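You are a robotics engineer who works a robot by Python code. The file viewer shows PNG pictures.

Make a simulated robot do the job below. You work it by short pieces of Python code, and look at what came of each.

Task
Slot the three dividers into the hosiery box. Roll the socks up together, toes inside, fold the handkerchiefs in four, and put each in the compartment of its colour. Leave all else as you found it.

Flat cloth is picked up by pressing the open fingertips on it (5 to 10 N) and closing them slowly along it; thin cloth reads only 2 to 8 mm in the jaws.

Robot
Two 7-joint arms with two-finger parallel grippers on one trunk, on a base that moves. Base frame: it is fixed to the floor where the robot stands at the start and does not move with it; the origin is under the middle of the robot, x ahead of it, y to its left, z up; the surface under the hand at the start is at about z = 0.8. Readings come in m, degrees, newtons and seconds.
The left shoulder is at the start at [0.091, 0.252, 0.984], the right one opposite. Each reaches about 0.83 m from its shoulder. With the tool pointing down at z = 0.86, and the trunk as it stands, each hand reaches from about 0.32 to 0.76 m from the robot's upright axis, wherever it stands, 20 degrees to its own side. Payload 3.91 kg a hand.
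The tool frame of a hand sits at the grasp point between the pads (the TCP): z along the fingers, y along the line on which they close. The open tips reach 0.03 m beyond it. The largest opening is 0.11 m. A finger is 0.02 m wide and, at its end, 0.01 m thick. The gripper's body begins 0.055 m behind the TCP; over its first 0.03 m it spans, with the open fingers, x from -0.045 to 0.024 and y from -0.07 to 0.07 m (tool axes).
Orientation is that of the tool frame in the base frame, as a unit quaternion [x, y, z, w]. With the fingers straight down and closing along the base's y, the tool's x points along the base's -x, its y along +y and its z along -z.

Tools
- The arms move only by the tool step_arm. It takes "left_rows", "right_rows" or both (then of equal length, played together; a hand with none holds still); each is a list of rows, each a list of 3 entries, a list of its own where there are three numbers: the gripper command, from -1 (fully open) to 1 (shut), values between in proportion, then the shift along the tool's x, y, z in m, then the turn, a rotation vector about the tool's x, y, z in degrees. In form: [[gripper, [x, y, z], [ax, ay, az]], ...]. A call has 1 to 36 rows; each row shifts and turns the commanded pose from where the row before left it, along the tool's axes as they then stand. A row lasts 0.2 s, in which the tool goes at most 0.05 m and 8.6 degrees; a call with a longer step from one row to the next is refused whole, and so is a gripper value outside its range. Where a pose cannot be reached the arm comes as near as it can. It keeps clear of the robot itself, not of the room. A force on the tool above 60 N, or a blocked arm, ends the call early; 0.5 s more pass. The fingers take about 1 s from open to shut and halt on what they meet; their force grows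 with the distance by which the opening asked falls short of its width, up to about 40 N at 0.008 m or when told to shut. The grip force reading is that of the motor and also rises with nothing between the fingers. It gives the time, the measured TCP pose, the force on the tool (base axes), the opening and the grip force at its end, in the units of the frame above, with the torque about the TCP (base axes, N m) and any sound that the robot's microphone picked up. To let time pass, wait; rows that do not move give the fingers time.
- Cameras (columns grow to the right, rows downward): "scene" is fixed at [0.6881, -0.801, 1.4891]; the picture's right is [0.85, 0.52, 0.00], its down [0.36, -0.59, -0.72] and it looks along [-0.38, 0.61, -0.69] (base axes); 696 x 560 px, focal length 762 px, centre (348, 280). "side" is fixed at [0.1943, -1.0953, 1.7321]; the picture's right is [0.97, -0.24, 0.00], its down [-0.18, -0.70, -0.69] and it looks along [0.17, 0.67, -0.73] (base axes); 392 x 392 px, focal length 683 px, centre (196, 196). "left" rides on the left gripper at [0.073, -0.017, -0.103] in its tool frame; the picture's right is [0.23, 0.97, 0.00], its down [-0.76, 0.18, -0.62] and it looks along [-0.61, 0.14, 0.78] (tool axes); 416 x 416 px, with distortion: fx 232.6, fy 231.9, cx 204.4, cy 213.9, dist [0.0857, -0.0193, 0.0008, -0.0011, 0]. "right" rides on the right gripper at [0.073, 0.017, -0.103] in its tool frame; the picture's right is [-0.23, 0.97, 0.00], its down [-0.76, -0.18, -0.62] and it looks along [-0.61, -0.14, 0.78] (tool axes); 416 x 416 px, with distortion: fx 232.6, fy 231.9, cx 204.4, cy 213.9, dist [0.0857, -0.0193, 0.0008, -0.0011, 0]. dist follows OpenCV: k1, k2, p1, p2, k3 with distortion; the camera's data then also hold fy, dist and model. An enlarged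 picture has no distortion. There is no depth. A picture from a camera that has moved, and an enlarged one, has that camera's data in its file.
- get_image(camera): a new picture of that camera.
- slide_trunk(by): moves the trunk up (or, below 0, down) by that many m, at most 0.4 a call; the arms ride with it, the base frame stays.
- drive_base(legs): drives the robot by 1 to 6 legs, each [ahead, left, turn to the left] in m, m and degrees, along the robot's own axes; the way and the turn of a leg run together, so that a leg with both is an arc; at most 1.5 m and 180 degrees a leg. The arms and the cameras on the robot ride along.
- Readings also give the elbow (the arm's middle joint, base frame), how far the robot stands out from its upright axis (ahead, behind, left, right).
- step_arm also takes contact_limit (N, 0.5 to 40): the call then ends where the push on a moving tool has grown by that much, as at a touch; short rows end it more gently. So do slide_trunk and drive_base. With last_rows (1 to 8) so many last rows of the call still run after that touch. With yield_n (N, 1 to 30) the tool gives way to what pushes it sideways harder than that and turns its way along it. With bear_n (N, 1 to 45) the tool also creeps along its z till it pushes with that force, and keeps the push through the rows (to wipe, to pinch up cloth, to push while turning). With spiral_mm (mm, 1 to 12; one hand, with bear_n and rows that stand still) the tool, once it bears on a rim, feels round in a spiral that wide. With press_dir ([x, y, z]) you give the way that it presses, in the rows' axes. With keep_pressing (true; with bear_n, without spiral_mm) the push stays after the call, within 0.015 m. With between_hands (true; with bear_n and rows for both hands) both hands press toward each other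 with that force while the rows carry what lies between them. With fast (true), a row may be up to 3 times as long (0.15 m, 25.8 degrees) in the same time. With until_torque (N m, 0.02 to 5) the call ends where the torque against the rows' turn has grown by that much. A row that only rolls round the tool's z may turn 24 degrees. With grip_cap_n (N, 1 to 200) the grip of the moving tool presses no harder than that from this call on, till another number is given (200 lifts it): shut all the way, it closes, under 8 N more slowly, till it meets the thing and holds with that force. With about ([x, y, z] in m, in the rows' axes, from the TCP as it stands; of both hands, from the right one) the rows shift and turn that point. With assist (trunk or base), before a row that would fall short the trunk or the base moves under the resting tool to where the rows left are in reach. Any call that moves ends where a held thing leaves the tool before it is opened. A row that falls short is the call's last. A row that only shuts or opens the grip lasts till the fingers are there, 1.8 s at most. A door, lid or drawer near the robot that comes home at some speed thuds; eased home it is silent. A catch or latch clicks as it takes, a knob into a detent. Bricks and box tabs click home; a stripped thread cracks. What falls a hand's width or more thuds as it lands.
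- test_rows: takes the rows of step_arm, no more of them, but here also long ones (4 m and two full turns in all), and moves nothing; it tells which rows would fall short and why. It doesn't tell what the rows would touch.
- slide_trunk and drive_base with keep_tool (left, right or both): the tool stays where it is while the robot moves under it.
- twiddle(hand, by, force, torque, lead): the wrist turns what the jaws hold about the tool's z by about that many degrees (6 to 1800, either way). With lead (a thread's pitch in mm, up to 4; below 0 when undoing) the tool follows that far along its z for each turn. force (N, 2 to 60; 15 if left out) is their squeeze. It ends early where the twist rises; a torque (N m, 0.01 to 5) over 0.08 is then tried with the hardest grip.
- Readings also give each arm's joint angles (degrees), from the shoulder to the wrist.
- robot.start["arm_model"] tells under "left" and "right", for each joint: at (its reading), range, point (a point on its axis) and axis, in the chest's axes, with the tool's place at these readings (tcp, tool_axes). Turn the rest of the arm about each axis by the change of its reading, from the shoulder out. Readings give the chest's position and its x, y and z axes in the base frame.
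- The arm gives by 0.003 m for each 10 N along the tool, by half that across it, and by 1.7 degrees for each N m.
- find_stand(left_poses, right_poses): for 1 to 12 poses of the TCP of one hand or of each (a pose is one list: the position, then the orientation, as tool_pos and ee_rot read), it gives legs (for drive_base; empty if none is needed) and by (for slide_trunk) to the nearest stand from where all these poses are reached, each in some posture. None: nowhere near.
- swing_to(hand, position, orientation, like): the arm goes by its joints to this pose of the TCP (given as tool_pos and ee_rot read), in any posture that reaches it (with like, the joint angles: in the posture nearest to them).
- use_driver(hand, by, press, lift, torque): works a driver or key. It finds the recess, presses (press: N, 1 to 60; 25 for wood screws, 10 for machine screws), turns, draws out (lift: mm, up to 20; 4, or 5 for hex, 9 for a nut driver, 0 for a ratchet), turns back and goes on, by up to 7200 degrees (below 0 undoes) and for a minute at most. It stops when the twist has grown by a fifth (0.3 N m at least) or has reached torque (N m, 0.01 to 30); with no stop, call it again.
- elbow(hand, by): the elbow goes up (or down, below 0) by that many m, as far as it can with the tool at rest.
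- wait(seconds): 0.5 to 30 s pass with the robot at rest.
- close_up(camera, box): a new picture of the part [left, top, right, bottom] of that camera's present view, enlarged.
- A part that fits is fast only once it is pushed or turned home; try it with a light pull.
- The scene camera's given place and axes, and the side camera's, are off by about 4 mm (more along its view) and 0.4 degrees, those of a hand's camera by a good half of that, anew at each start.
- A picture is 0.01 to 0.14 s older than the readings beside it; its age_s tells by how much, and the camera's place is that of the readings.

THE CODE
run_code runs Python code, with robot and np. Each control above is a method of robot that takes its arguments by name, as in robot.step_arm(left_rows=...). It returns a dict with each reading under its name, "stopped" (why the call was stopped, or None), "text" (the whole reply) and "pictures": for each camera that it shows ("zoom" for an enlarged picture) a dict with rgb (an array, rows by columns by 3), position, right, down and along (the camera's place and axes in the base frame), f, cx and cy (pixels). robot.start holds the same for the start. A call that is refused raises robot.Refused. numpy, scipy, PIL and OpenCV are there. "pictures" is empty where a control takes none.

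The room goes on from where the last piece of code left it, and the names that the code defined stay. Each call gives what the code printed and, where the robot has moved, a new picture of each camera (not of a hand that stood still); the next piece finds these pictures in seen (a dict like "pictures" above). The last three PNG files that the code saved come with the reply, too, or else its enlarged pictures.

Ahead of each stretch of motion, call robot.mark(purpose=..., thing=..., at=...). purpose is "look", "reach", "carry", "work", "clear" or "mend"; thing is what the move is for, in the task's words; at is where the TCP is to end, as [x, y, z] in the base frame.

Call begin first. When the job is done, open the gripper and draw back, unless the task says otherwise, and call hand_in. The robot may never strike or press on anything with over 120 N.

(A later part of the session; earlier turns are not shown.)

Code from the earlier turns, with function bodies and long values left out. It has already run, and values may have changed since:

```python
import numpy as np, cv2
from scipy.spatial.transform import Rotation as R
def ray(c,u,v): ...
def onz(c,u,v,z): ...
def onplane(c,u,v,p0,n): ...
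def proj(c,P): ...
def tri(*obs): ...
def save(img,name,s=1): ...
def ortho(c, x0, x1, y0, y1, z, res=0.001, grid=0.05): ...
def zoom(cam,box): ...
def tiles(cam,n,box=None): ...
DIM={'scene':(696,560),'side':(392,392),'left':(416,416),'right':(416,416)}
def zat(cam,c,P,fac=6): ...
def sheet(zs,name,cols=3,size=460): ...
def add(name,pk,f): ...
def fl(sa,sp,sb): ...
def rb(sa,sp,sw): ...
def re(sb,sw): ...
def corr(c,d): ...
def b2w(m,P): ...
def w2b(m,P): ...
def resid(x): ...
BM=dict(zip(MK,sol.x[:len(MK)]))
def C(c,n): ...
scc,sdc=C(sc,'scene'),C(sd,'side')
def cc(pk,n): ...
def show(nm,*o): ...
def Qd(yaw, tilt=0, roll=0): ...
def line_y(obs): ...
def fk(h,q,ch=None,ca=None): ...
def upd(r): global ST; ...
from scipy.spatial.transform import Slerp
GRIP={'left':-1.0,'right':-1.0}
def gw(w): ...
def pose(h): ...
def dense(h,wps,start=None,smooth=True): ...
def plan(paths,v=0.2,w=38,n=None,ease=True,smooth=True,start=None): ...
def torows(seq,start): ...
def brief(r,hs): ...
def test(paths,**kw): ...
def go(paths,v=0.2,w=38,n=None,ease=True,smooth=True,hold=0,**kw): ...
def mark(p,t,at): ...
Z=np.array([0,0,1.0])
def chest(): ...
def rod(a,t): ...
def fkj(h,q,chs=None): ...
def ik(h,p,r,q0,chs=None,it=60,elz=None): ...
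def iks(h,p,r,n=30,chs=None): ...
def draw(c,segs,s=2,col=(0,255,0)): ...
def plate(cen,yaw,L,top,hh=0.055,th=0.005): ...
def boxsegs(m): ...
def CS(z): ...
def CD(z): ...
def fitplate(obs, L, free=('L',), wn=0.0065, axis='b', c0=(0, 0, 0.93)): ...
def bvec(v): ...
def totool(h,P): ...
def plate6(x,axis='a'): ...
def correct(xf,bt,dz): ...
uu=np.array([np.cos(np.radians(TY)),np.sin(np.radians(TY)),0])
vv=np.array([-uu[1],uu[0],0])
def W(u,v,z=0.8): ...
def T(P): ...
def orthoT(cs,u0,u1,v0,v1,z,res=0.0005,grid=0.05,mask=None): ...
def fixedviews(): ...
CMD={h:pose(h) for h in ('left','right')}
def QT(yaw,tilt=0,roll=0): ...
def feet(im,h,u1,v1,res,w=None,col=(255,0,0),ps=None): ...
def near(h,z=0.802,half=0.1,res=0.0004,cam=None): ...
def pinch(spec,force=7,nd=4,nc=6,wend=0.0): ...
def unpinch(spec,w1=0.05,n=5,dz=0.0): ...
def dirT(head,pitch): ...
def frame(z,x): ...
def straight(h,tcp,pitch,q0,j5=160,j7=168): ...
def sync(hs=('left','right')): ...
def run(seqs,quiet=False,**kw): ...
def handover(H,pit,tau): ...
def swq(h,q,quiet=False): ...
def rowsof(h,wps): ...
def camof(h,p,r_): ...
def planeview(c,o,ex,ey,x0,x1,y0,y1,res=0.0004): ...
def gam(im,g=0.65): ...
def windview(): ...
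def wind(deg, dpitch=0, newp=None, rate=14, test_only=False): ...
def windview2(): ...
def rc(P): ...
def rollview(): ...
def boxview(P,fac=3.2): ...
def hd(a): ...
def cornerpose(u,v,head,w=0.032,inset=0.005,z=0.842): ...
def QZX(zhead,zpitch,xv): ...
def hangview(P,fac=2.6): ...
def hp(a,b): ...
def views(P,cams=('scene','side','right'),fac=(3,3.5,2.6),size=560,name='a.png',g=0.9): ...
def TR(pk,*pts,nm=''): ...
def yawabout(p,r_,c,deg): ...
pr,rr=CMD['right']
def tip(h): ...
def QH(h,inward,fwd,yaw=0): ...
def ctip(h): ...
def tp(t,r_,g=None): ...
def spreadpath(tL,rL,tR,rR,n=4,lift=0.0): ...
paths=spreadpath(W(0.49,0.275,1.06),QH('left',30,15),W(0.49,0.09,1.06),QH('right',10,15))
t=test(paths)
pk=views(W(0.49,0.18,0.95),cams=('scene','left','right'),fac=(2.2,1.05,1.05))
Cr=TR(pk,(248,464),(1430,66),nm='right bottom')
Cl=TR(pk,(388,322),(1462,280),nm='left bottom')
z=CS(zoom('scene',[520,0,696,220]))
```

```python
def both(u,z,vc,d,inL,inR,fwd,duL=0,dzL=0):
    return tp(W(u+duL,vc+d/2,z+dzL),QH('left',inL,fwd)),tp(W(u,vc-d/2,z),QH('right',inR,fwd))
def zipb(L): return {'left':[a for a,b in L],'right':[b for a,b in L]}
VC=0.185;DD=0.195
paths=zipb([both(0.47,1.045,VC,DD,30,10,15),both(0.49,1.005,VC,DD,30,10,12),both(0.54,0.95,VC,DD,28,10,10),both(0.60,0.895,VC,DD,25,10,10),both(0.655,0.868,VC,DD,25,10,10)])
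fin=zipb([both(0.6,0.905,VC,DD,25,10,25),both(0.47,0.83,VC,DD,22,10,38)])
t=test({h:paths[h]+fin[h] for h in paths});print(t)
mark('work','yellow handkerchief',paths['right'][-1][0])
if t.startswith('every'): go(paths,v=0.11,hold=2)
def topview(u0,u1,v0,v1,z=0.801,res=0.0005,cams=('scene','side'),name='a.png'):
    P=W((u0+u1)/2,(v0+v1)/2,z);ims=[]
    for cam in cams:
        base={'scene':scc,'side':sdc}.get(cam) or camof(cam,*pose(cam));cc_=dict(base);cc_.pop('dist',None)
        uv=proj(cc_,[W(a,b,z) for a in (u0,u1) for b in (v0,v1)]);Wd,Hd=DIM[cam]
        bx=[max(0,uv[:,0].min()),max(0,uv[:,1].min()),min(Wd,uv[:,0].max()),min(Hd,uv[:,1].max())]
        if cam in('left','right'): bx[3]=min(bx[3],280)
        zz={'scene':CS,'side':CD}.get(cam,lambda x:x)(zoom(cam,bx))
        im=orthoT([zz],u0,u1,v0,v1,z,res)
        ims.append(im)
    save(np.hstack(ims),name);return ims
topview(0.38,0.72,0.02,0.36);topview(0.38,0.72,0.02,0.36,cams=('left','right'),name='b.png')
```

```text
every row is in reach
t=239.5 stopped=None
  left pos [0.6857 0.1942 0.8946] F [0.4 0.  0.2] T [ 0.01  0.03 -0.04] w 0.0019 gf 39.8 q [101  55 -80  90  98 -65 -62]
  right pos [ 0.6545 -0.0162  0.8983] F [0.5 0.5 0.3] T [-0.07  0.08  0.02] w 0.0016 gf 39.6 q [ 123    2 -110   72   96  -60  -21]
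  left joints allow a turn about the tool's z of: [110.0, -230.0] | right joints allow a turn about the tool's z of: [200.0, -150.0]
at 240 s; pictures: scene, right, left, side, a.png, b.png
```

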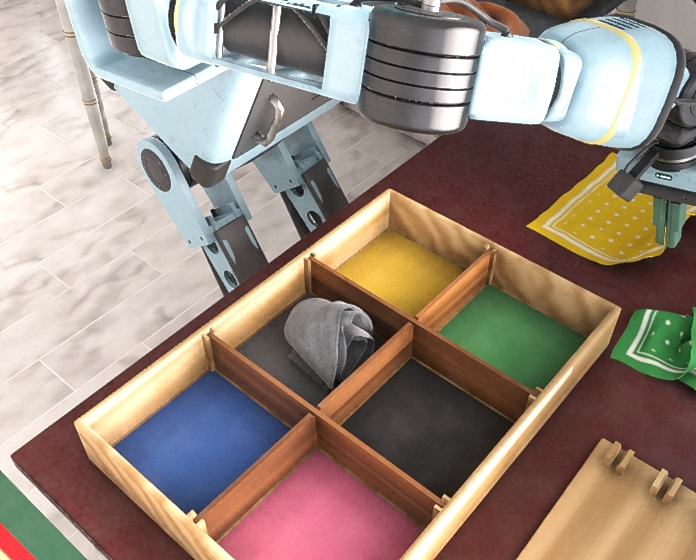

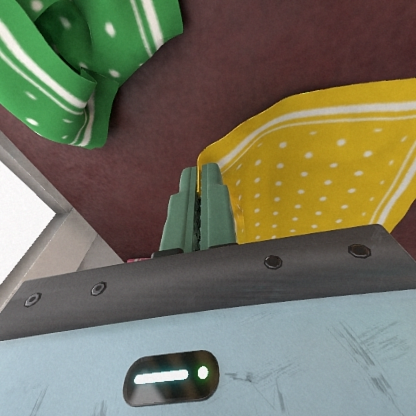

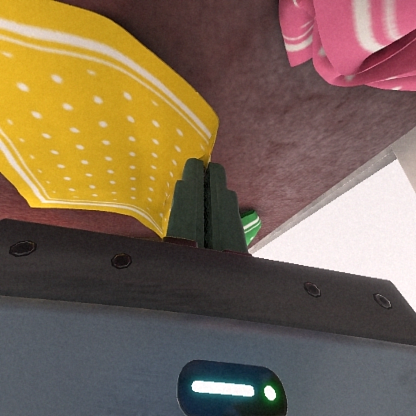

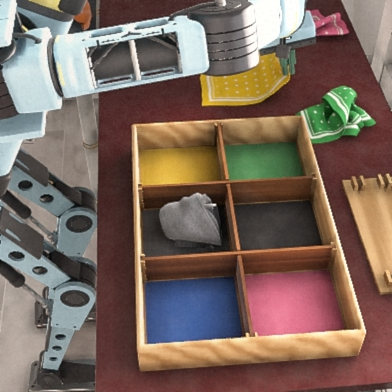

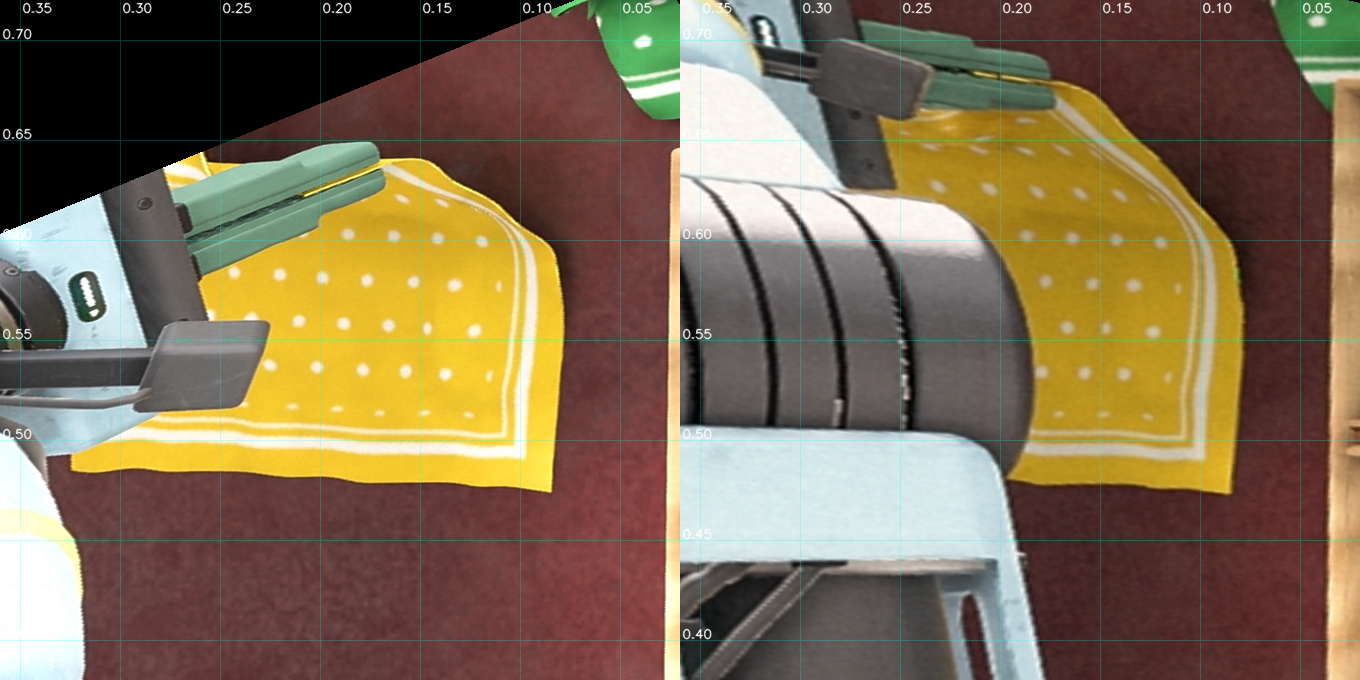

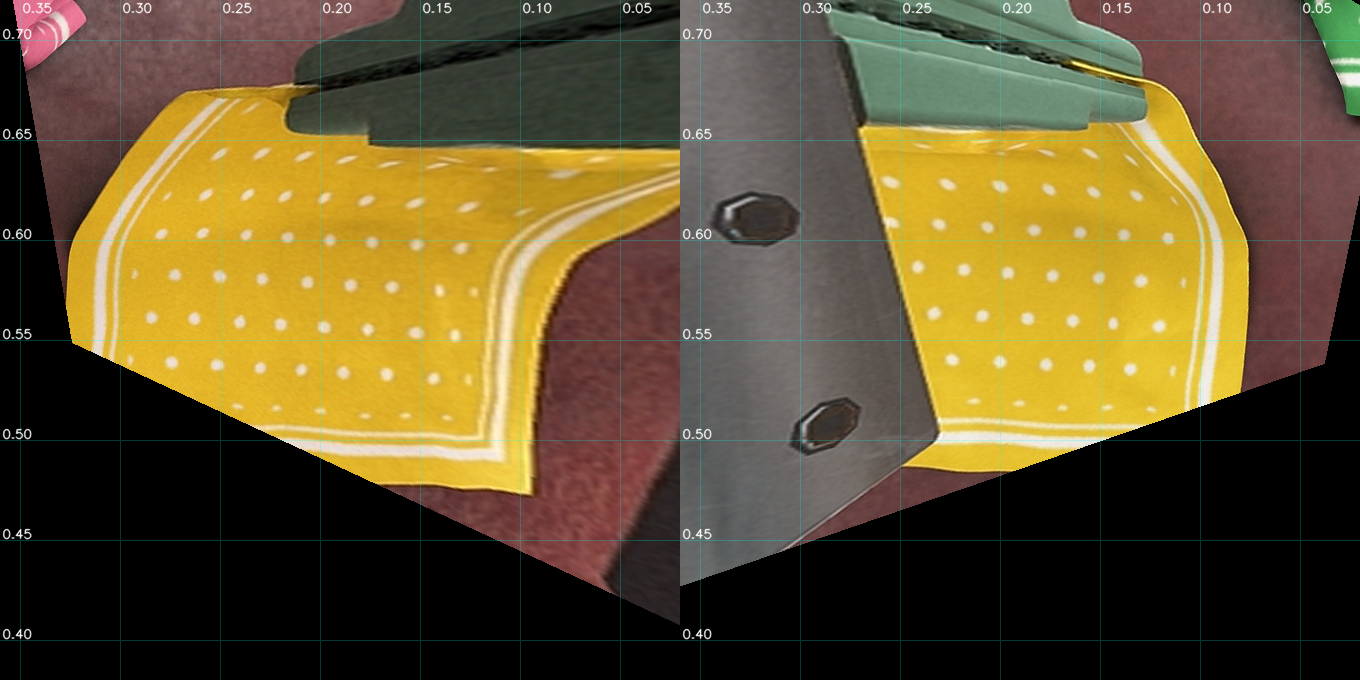

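```python
import inspect,time
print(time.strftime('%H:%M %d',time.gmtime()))
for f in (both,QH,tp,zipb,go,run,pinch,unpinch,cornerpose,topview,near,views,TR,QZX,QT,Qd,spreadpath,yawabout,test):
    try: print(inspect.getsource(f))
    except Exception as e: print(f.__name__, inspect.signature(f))
for h in ('left','right'):
    print(h, np.round(T(tip(h)),4), GRIP[h])
im=topview(0.25,0.9,-0.1,0.62,0.80,0.001,('scene',),'tv')
```

```text
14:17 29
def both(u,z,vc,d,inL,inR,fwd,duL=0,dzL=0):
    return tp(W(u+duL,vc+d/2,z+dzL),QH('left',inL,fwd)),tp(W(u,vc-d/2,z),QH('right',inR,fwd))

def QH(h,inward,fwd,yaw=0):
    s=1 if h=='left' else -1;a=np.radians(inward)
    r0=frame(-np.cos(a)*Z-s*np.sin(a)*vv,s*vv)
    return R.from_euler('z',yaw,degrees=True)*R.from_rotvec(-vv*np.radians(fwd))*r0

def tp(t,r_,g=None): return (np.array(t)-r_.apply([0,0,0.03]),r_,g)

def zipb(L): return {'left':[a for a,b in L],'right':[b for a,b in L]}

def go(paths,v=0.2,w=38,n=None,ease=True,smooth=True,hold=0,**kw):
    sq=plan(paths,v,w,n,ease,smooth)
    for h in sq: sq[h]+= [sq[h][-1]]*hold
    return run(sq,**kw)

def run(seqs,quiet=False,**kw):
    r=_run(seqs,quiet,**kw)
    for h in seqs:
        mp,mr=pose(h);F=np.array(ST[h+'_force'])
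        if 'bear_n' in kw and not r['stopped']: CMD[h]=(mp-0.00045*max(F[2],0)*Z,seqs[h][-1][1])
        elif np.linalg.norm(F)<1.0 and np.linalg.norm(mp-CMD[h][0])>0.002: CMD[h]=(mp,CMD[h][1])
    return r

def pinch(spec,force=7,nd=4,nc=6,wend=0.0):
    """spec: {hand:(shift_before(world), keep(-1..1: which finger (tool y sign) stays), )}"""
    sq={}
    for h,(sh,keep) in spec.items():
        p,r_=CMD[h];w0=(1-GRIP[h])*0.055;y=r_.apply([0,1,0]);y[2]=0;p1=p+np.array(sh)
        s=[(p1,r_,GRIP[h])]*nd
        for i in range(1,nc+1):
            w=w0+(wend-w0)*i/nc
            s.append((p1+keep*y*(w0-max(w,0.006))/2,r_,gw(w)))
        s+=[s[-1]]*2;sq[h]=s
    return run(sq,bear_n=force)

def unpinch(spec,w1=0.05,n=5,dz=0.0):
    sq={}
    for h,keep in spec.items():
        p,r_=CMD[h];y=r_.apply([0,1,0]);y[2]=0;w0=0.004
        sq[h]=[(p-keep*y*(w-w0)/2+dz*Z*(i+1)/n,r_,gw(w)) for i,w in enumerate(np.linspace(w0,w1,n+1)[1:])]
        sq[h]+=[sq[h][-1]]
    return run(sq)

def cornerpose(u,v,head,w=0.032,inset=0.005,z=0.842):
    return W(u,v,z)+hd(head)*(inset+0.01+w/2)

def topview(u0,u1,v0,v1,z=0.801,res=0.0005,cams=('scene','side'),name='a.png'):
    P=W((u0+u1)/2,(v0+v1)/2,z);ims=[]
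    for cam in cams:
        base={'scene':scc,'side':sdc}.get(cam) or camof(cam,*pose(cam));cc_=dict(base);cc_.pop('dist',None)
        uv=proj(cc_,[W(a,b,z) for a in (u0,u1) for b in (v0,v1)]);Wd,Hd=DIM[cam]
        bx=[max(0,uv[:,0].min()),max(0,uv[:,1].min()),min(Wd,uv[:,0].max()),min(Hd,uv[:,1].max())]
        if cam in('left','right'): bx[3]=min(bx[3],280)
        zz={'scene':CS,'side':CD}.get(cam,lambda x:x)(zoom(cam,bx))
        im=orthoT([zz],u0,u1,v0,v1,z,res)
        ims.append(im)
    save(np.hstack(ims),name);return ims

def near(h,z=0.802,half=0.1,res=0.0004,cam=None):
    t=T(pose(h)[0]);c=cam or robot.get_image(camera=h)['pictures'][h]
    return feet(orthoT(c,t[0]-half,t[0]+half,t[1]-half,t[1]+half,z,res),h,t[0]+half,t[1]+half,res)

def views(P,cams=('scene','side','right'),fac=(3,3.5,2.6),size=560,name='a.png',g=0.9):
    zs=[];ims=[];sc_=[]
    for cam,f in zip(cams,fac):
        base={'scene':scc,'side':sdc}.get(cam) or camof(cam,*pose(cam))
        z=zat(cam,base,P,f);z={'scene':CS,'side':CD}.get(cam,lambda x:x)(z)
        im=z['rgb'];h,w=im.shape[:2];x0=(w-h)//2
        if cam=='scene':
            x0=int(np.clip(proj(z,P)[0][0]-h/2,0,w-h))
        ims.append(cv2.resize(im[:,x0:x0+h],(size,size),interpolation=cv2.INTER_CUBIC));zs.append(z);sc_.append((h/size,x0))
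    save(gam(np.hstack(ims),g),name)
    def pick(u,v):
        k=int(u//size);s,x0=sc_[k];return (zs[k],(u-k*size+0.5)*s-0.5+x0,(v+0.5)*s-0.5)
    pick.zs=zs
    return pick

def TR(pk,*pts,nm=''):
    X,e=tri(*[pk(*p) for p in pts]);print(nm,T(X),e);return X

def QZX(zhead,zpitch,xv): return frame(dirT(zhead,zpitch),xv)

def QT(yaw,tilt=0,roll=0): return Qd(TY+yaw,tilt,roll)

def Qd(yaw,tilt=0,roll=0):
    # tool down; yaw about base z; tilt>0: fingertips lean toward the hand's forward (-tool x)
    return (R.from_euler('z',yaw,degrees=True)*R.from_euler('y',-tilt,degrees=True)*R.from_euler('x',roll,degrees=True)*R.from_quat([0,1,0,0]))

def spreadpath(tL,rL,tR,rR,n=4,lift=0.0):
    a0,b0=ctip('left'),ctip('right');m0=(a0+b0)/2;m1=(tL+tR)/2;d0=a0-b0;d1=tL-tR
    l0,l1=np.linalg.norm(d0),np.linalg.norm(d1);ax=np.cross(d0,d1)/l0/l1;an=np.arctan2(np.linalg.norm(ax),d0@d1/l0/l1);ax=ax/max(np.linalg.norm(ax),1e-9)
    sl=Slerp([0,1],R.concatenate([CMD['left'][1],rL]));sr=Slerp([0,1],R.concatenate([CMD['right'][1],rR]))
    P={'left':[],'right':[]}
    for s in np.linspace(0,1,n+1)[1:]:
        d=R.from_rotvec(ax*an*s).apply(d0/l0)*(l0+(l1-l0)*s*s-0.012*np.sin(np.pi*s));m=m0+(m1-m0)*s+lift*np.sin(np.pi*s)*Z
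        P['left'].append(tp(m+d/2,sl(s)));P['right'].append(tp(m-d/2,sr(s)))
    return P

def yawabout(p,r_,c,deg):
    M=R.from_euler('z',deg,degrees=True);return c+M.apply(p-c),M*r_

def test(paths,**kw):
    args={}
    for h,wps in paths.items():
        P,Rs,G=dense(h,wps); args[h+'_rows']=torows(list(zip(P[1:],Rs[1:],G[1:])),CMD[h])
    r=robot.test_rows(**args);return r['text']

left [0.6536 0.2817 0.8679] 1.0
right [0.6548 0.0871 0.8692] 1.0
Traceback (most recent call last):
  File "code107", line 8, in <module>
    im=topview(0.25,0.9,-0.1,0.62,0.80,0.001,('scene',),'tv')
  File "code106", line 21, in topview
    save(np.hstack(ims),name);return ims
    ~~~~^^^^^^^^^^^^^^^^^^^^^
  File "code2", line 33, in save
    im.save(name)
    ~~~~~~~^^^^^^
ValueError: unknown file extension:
at 240 s; pictures: 473_zoom.png
```

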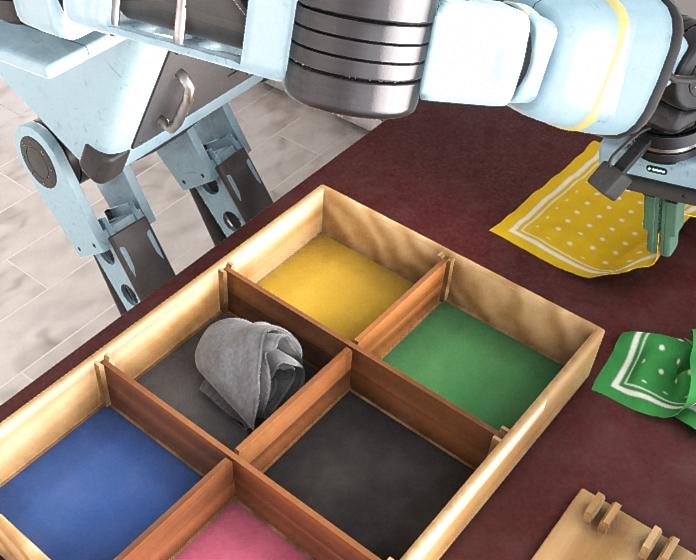

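```python
ims=[]
for c in ('scene','side'):
    ims.append(robot.get_image(camera=c)['pictures'][c]['rgb'])
pk=views(W(0.6,0.2,0.83),cams=('scene','side'),fac=(2.5,2.5),size=700,name='a.png')
l=robot.get_image(camera='left')['pictures']['left']['rgb'];r_=robot.get_image(camera='right')['pictures']['right']['rgb']
save(np.hstack([l,r_]),'b.png',1.6)
```

```text
at 240 s; pictures: a.png, b.png
```

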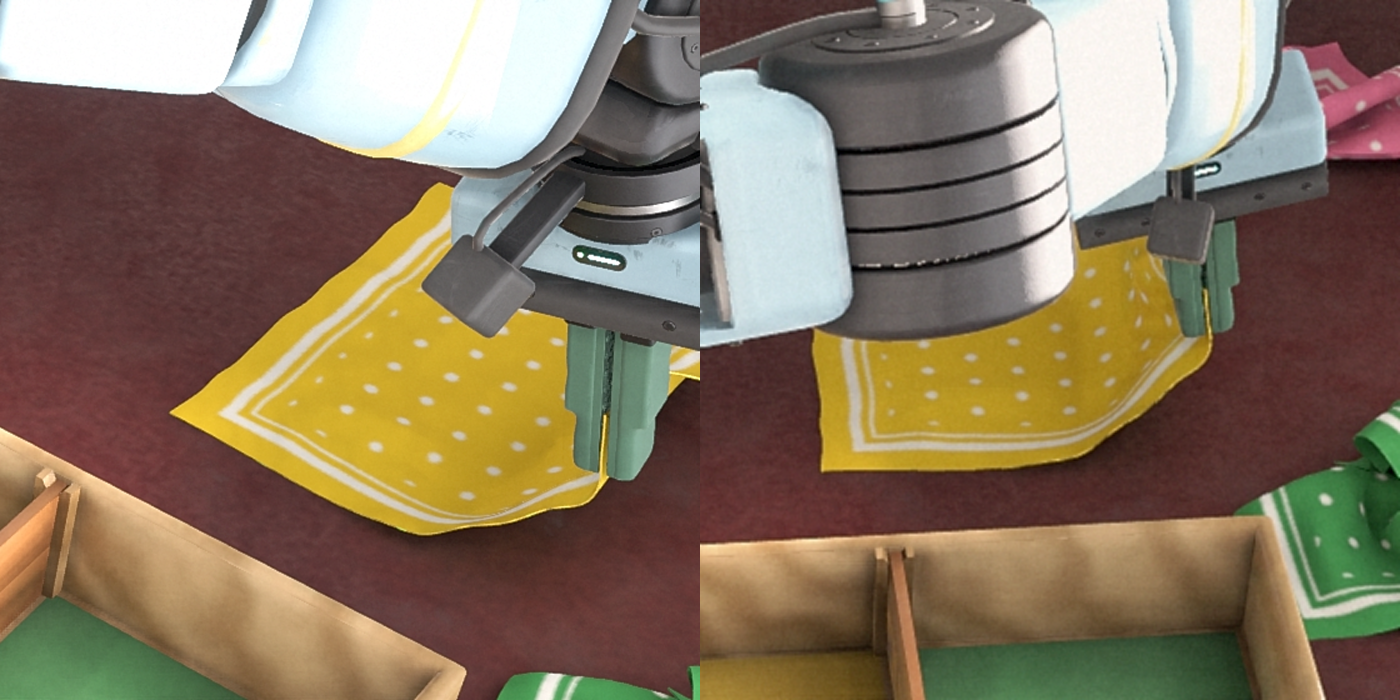

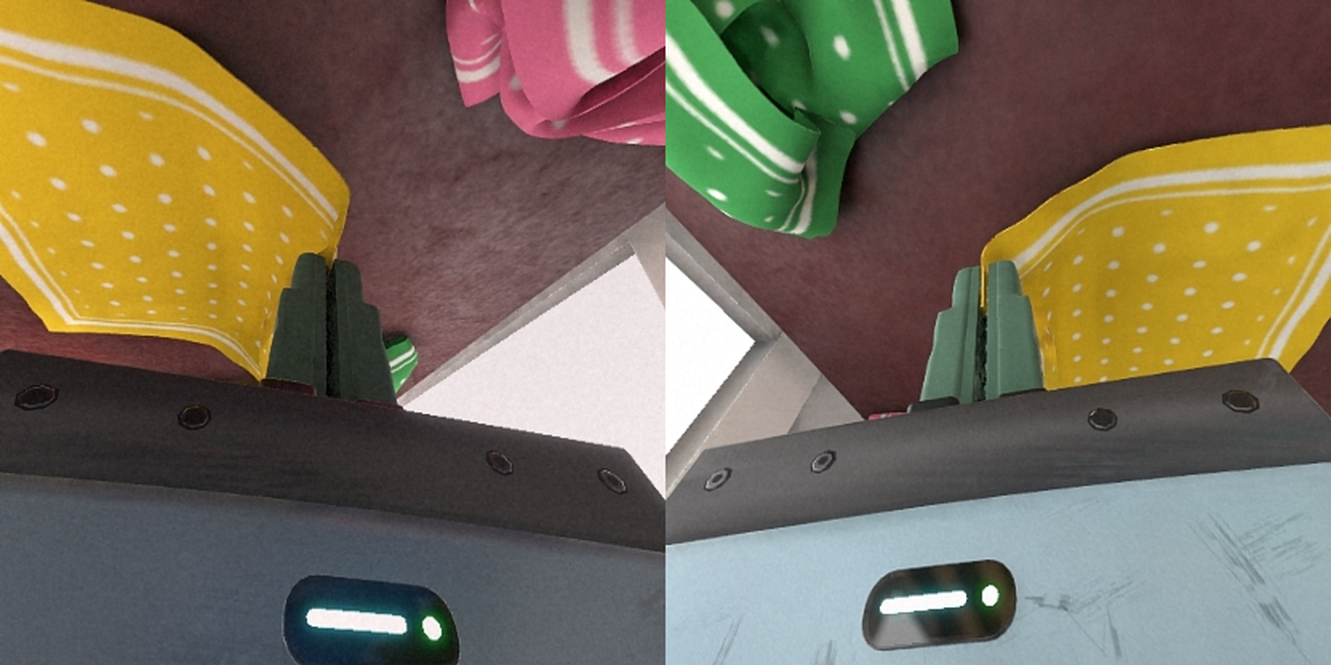

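```python
mark('work','yellow handkerchief',W(0.50,0.19,0.85))
L=[both(0.63,0.888,0.187,0.195,25,10,18,duL=0.004),both(0.585,0.893,0.189,0.196,24,10,27,duL=0.010),both(0.54,0.873,0.191,0.196,23,10,34,duL=0.015),both(0.51,0.842,0.192,0.197,22,10,38,duL=0.017)]
print(test(zipb(L)))
r=go(zipb(L),v=0.10,w=25)
pk=views(W(0.54,0.2,0.82),cams=('scene','side'),fac=(2.5,2.5),size=700,name='a.png')
l=robot.get_image(camera='left')['pictures']['left']['rgb'];r_=robot.get_image(camera='right')['pictures']['right']['rgb']
save(np.hstack([l,r_]),'b.png',1.6)
```

```text
every row is in reach
t=242.5 stopped=None
  left pos [0.5471 0.2217 0.8641] F [ 0.2 -0.4  0.7] T [0.09 0.1  0.02] w 0.0019 gf 40.1 q [ 84  82 -84 134  42 -36 -27]
  right pos [0.4995 0.014  0.8661] F [ 0.8  0.9 -0.5] T [-0.07  0.09 -0.07] w 0.0016 gf 40.3 q [ 130   -5 -123  116   46  -70   45]
  left joints allow a turn about the tool's z of: [150.0, -200.0] | right joints allow a turn about the tool's z of: [220.0, -20.0]
at 243 s; pictures: scene, right, left, side, a.png, b.png
```

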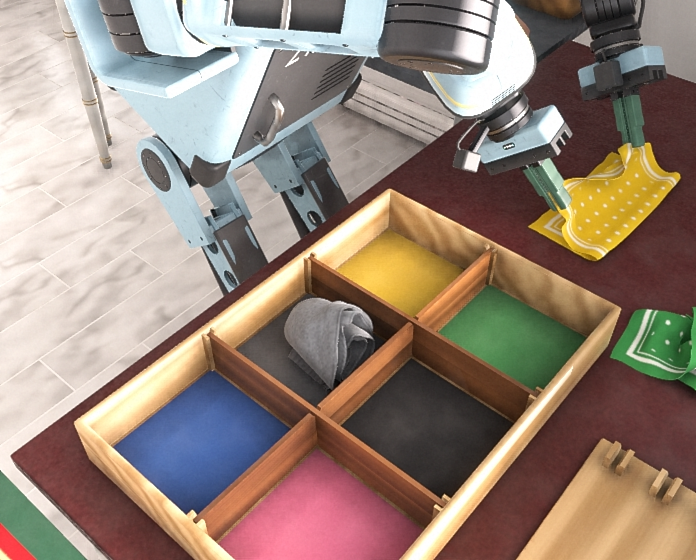

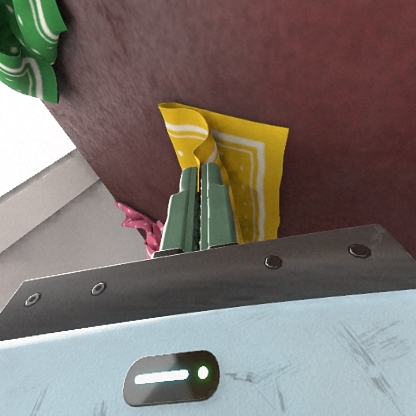

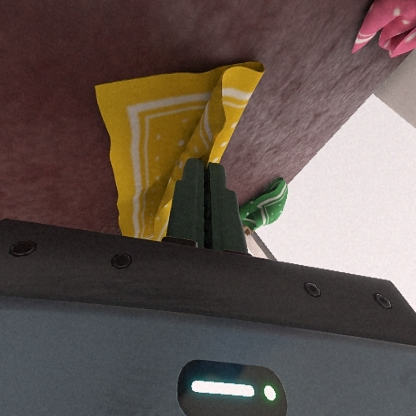

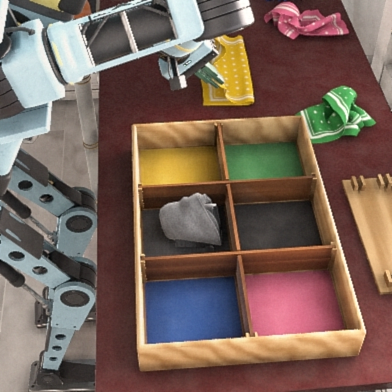

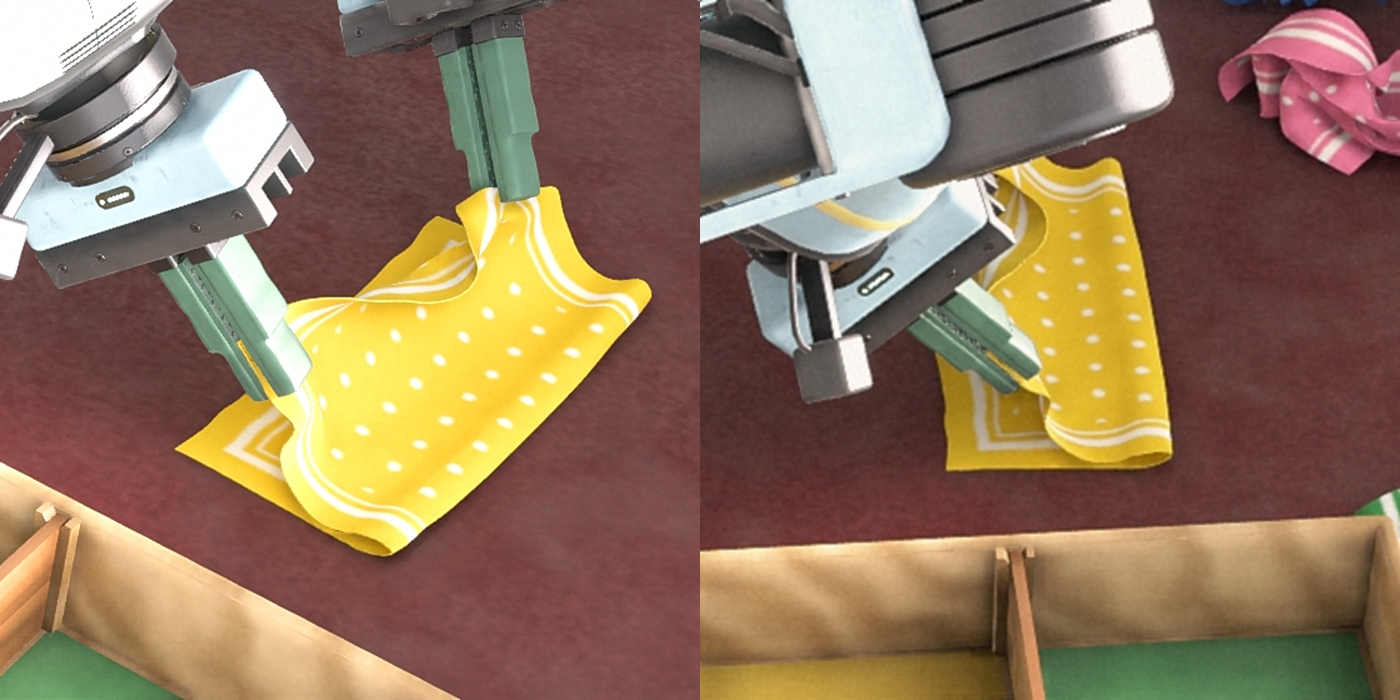

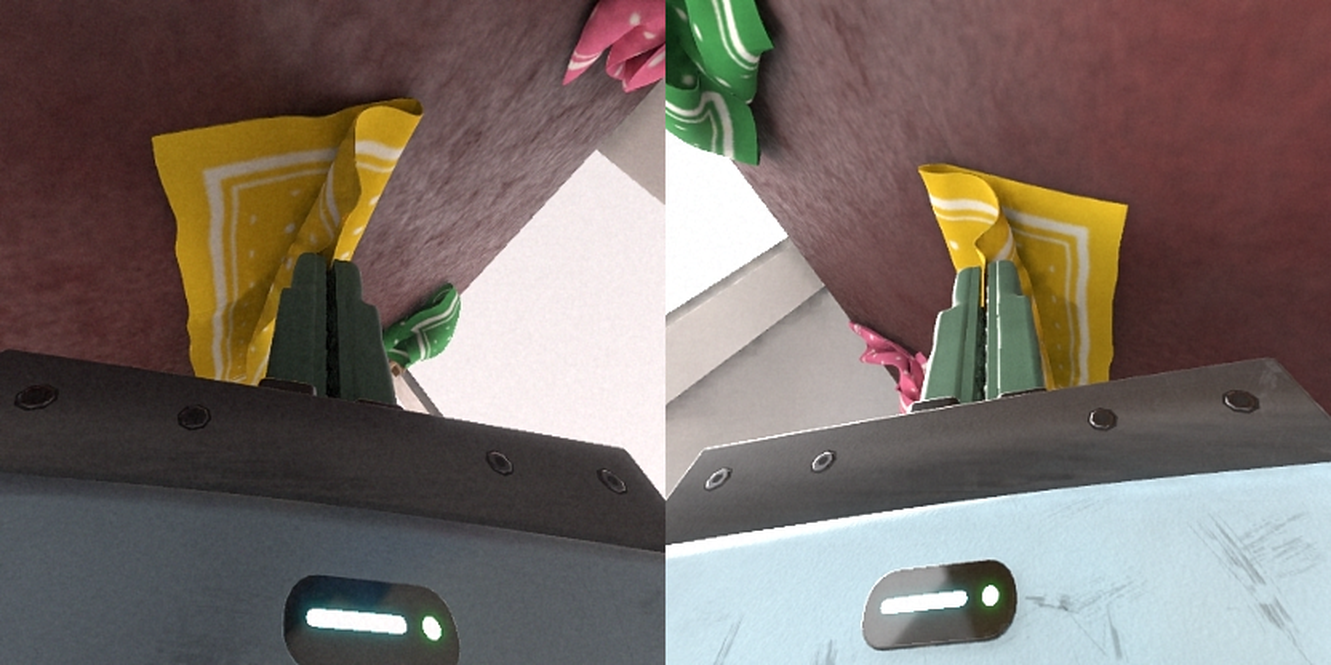

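```python
L=[both(0.497,0.818,0.193,0.198,20,10,38,duL=0.017)]
print(test(zipb(L)))
r=go(zipb(L),v=0.05,w=25)
pk=views(W(0.54,0.2,0.82),cams=('scene','side'),fac=(3,3),size=700,name='a.png')
l=robot.get_image(camera='left')['pictures']['left']['rgb'];r_=robot.get_image(camera='right')['pictures']['right']['rgb']
save(np.hstack([l,r_]),'b.png',1.6)
```

```text
every row is in reach
t=244.1 stopped=None
  left pos [0.5368 0.2246 0.8405] F [ 0.3 -0.2  0.4] T [ 0.05  0.09 -0.01] w 0.0019 gf 39.3 q [ 80  81 -85 134  33 -37 -21]
  right pos [0.4873 0.0159 0.8419] F [ 0.9  0.6 -0.6] T [-0.05  0.09 -0.04] w 0.0016 gf 40.0 q [ 126   -7 -125  116   43  -71   48]
  left joints allow a turn about the tool's z of: [160.0, -200.0] | right joints allow a turn about the tool's z of: [210.0, -20.0]
at 244 s; pictures: scene, right, left, side, a.png, b.png
```

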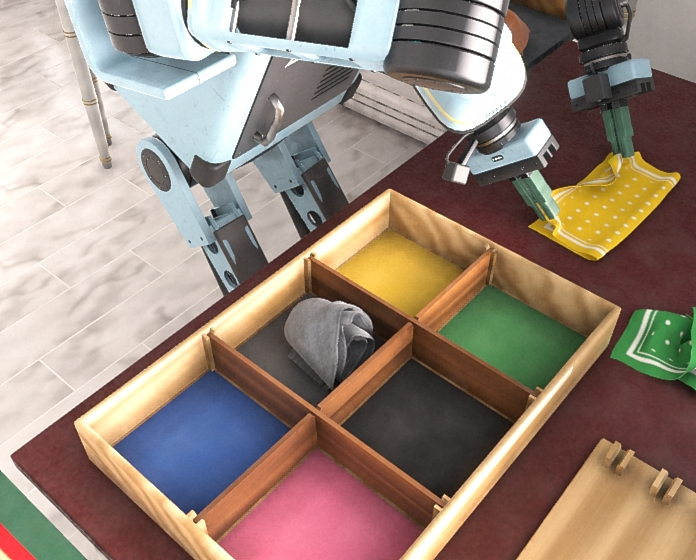

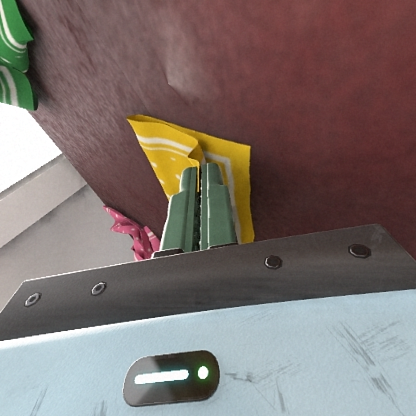

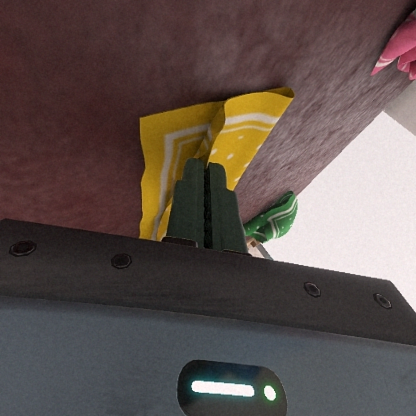

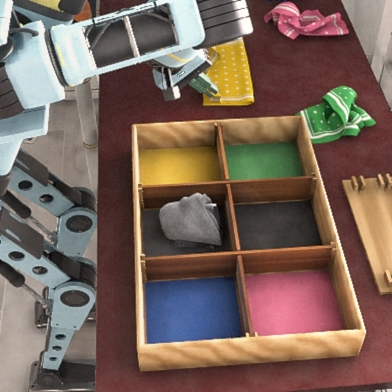

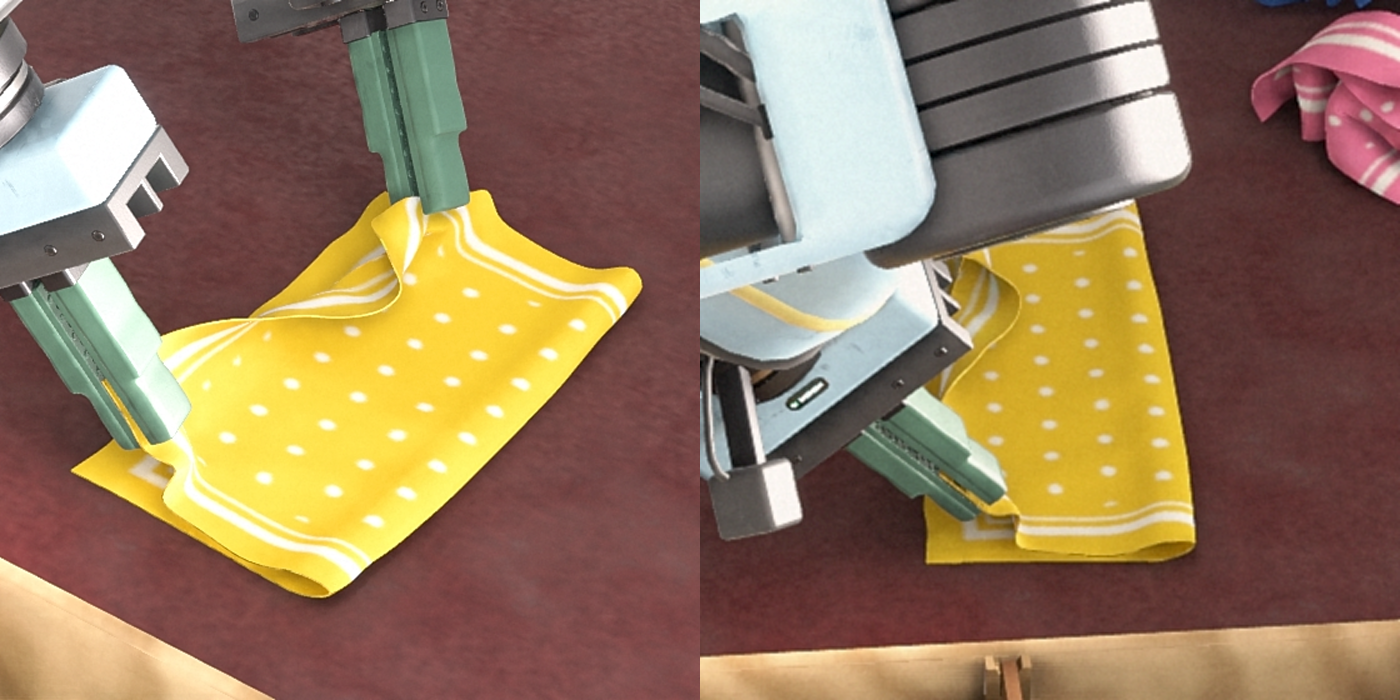

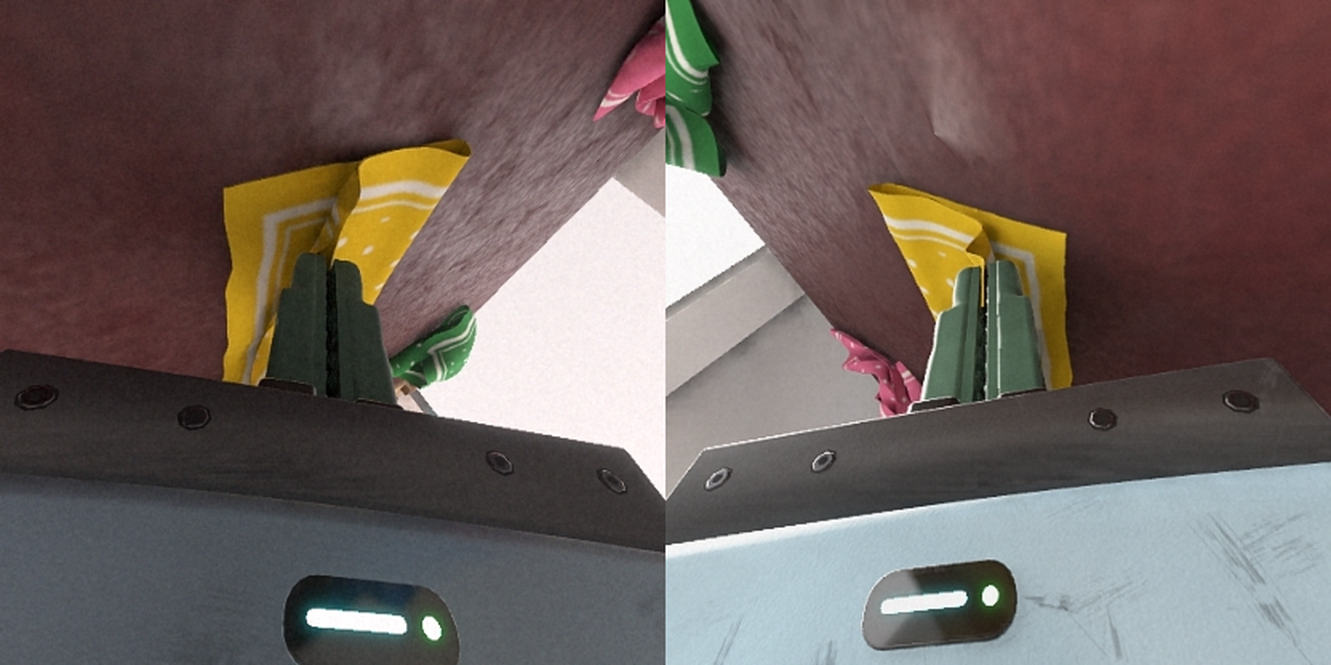

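```python
mark('clear','yellow handkerchief',W(0.45,0.19,0.88))
sq={}
for h in ('left','right'):
    p,r_=CMD[h];z=r_.apply([0,0,1])
    s=[(p-uu*0.002+Z*0.001,r_,gw(0.012)),(p-uu*0.004+Z*0.002,r_,gw(0.022)),(p-uu*0.006+Z*0.002,r_,gw(0.024))]
    for a,b in ((0.014,0.004),(0.028,0.010),(0.042,0.022),(0.052,0.038),(0.056,0.05)):
        s.append((p-uu*a+Z*b,r_,gw(0.024)))
    sq[h]=s
print(test({h:[sq[h][3],sq[h][-1]] for h in sq}))
r=run(sq)
pk=views(W(0.54,0.2,0.82),cams=('scene','side'),fac=(3,3),size=700,name='a.png')
ims=topview(0.44,0.64,0.04,0.36,0.805,0.0005,('scene','side'),'b.png')
```

```text
left hand would fall short: row 2 (row 2: joint 4 at its end (1 is at the shoulder); short by 0.022 m and 0.0 degrees; the last pose is in reach with the trunk moved by 0.05 m; with assist the robot looks for a place from which the rows are in reach)
!! left off target by [ 0.0115 -0.0004 -0.0225]
!! right off target by [ 0.0038 -0.0008 -0.0117]
t=246.0 stopped=None
  left pos [0.4924 0.2326 0.8677] F [0.2 0.1 0.3] T [ 0.01  0.04 -0.02] w 0.0246 gf 0.1 q [ 78  88 -84 144  31 -38 -18]
  right pos [0.4351 0.0238 0.8796] F [ 0.9  0.4 -0.7] T [-0.04  0.04 -0.03] w 0.0222 gf 0.1 q [ 130  -10 -119  125   48  -79   53]
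  left hand out of reach, approached as far as the arm can: row 7 (row 7: joint 4 at its end (1 is at the shoulder); short by 0.013 m and 0.0 degrees) | left joints allow a turn about the tool's z of: [150.0, -190.0] | right joints allow a turn about the tool's z of: [210.0, -10.0]
at 246 s; pictures: scene, right, left, side, a.png, b.png
```

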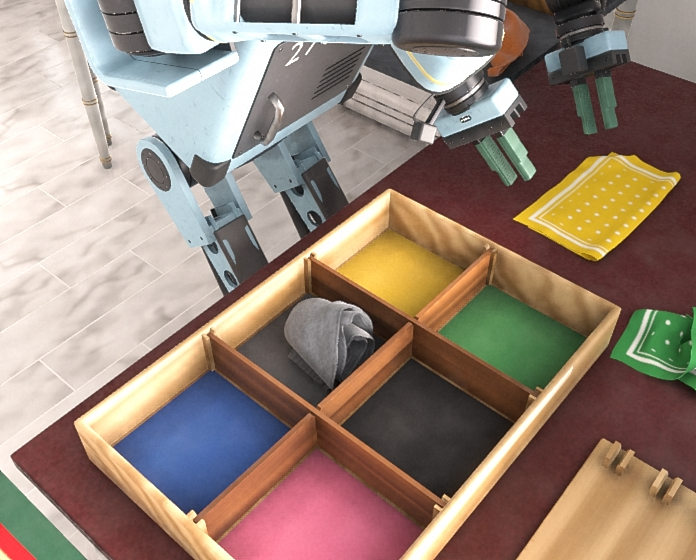

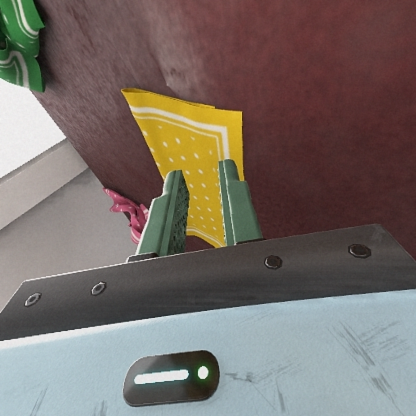

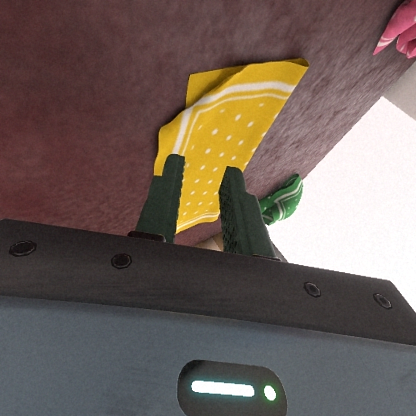

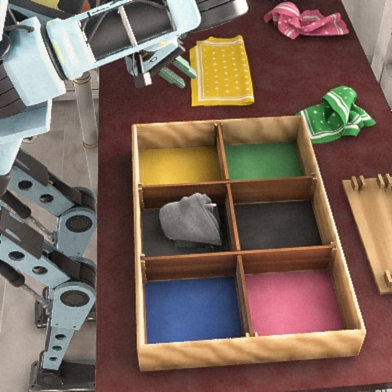

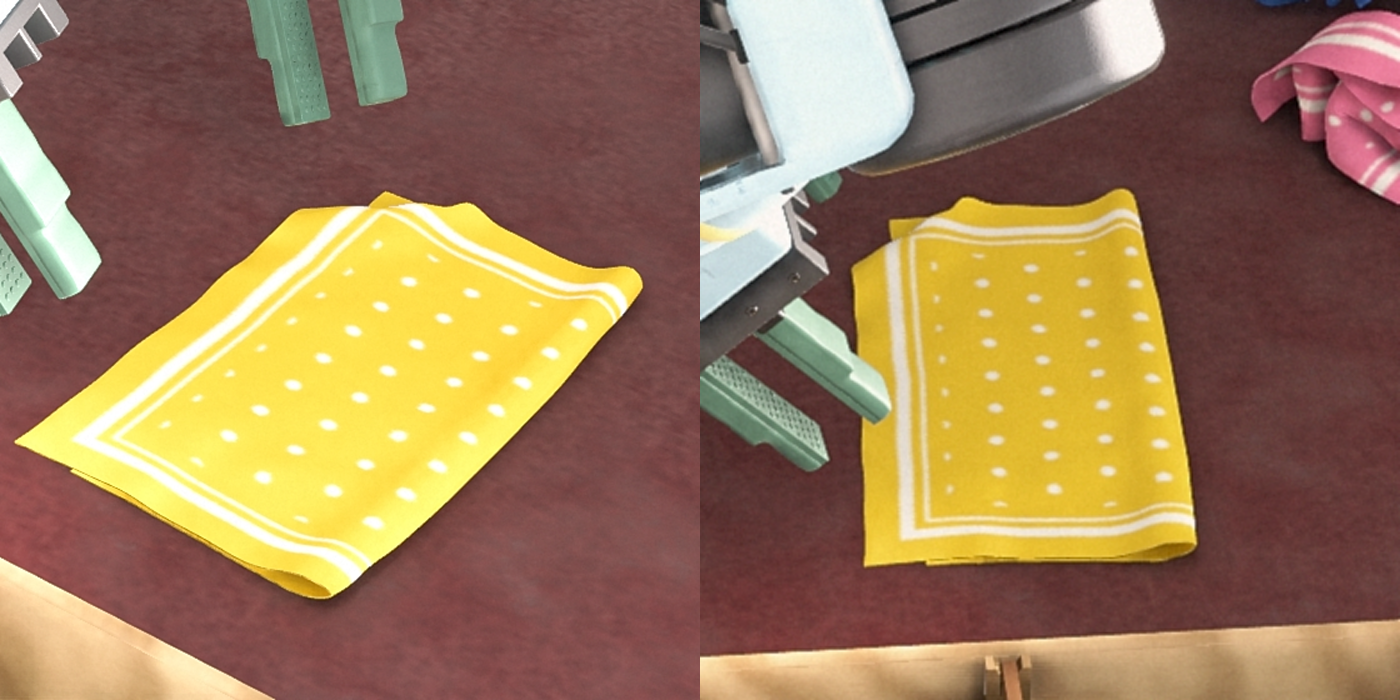

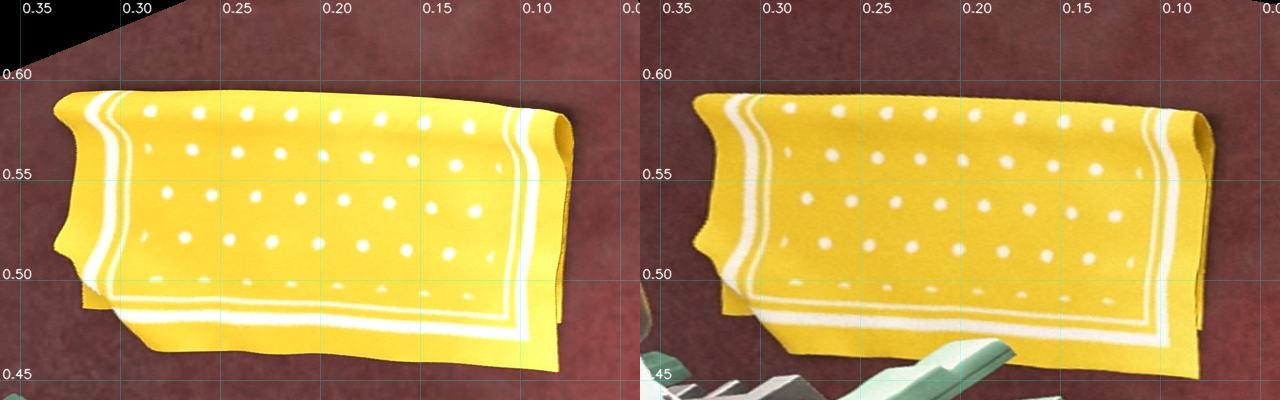

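```python
CC={'blue':(-0.081,-0.161),'grey':(-0.081,0),'yellow':(-0.081,0.161),'pink':(0.081,-0.161),'black':(0.081,0),'green':(0.081,0.161)}
for k,(a,b) in CC.items(): print(k,np.round(T(b2w(BM,[a,b,0.8046])),4))
print(BM)
ims=topview(0.60,0.90,0.22,0.62,0.81,0.0006,('side',),'b.png')
pk=views(W(0.76,0.38,0.82),cams=('side','left'),fac=(4,2.5),size=700,name='a.png')
ims=topview(0.28,0.70,-0.30,0.02,0.8046,0.0005,('scene','side'),'c.png')
```

```text
blue [ 0.4065 -0.4457  0.8046]
grey [ 0.4083 -0.2847  0.8046]
yellow [ 0.4101 -0.1237  0.8046]
pink [ 0.5685 -0.4475  0.8046]
black [ 0.5703 -0.2865  0.8046]
green [ 0.5721 -0.1255  0.8046]
{'x0': np.float64(0.44107506085894227), 'y0': np.float64(-0.35556017388994704), 'yaw': np.float64(-9.24996079229692), 'zf': np.float64(0.8046433730529722), 'p': np.float64(0.08090929745403645), 'g': np.float64(0.005895851772670492), 'zr': np.float64(0.8624503569645039), 'ar': np.float64(0.15310804701145211), 'br': np.float64(0.2330853968009457), 'wo': np.float64(0.008037921961762465)}
at 246 s; pictures: b.png, a.png, c.png
```

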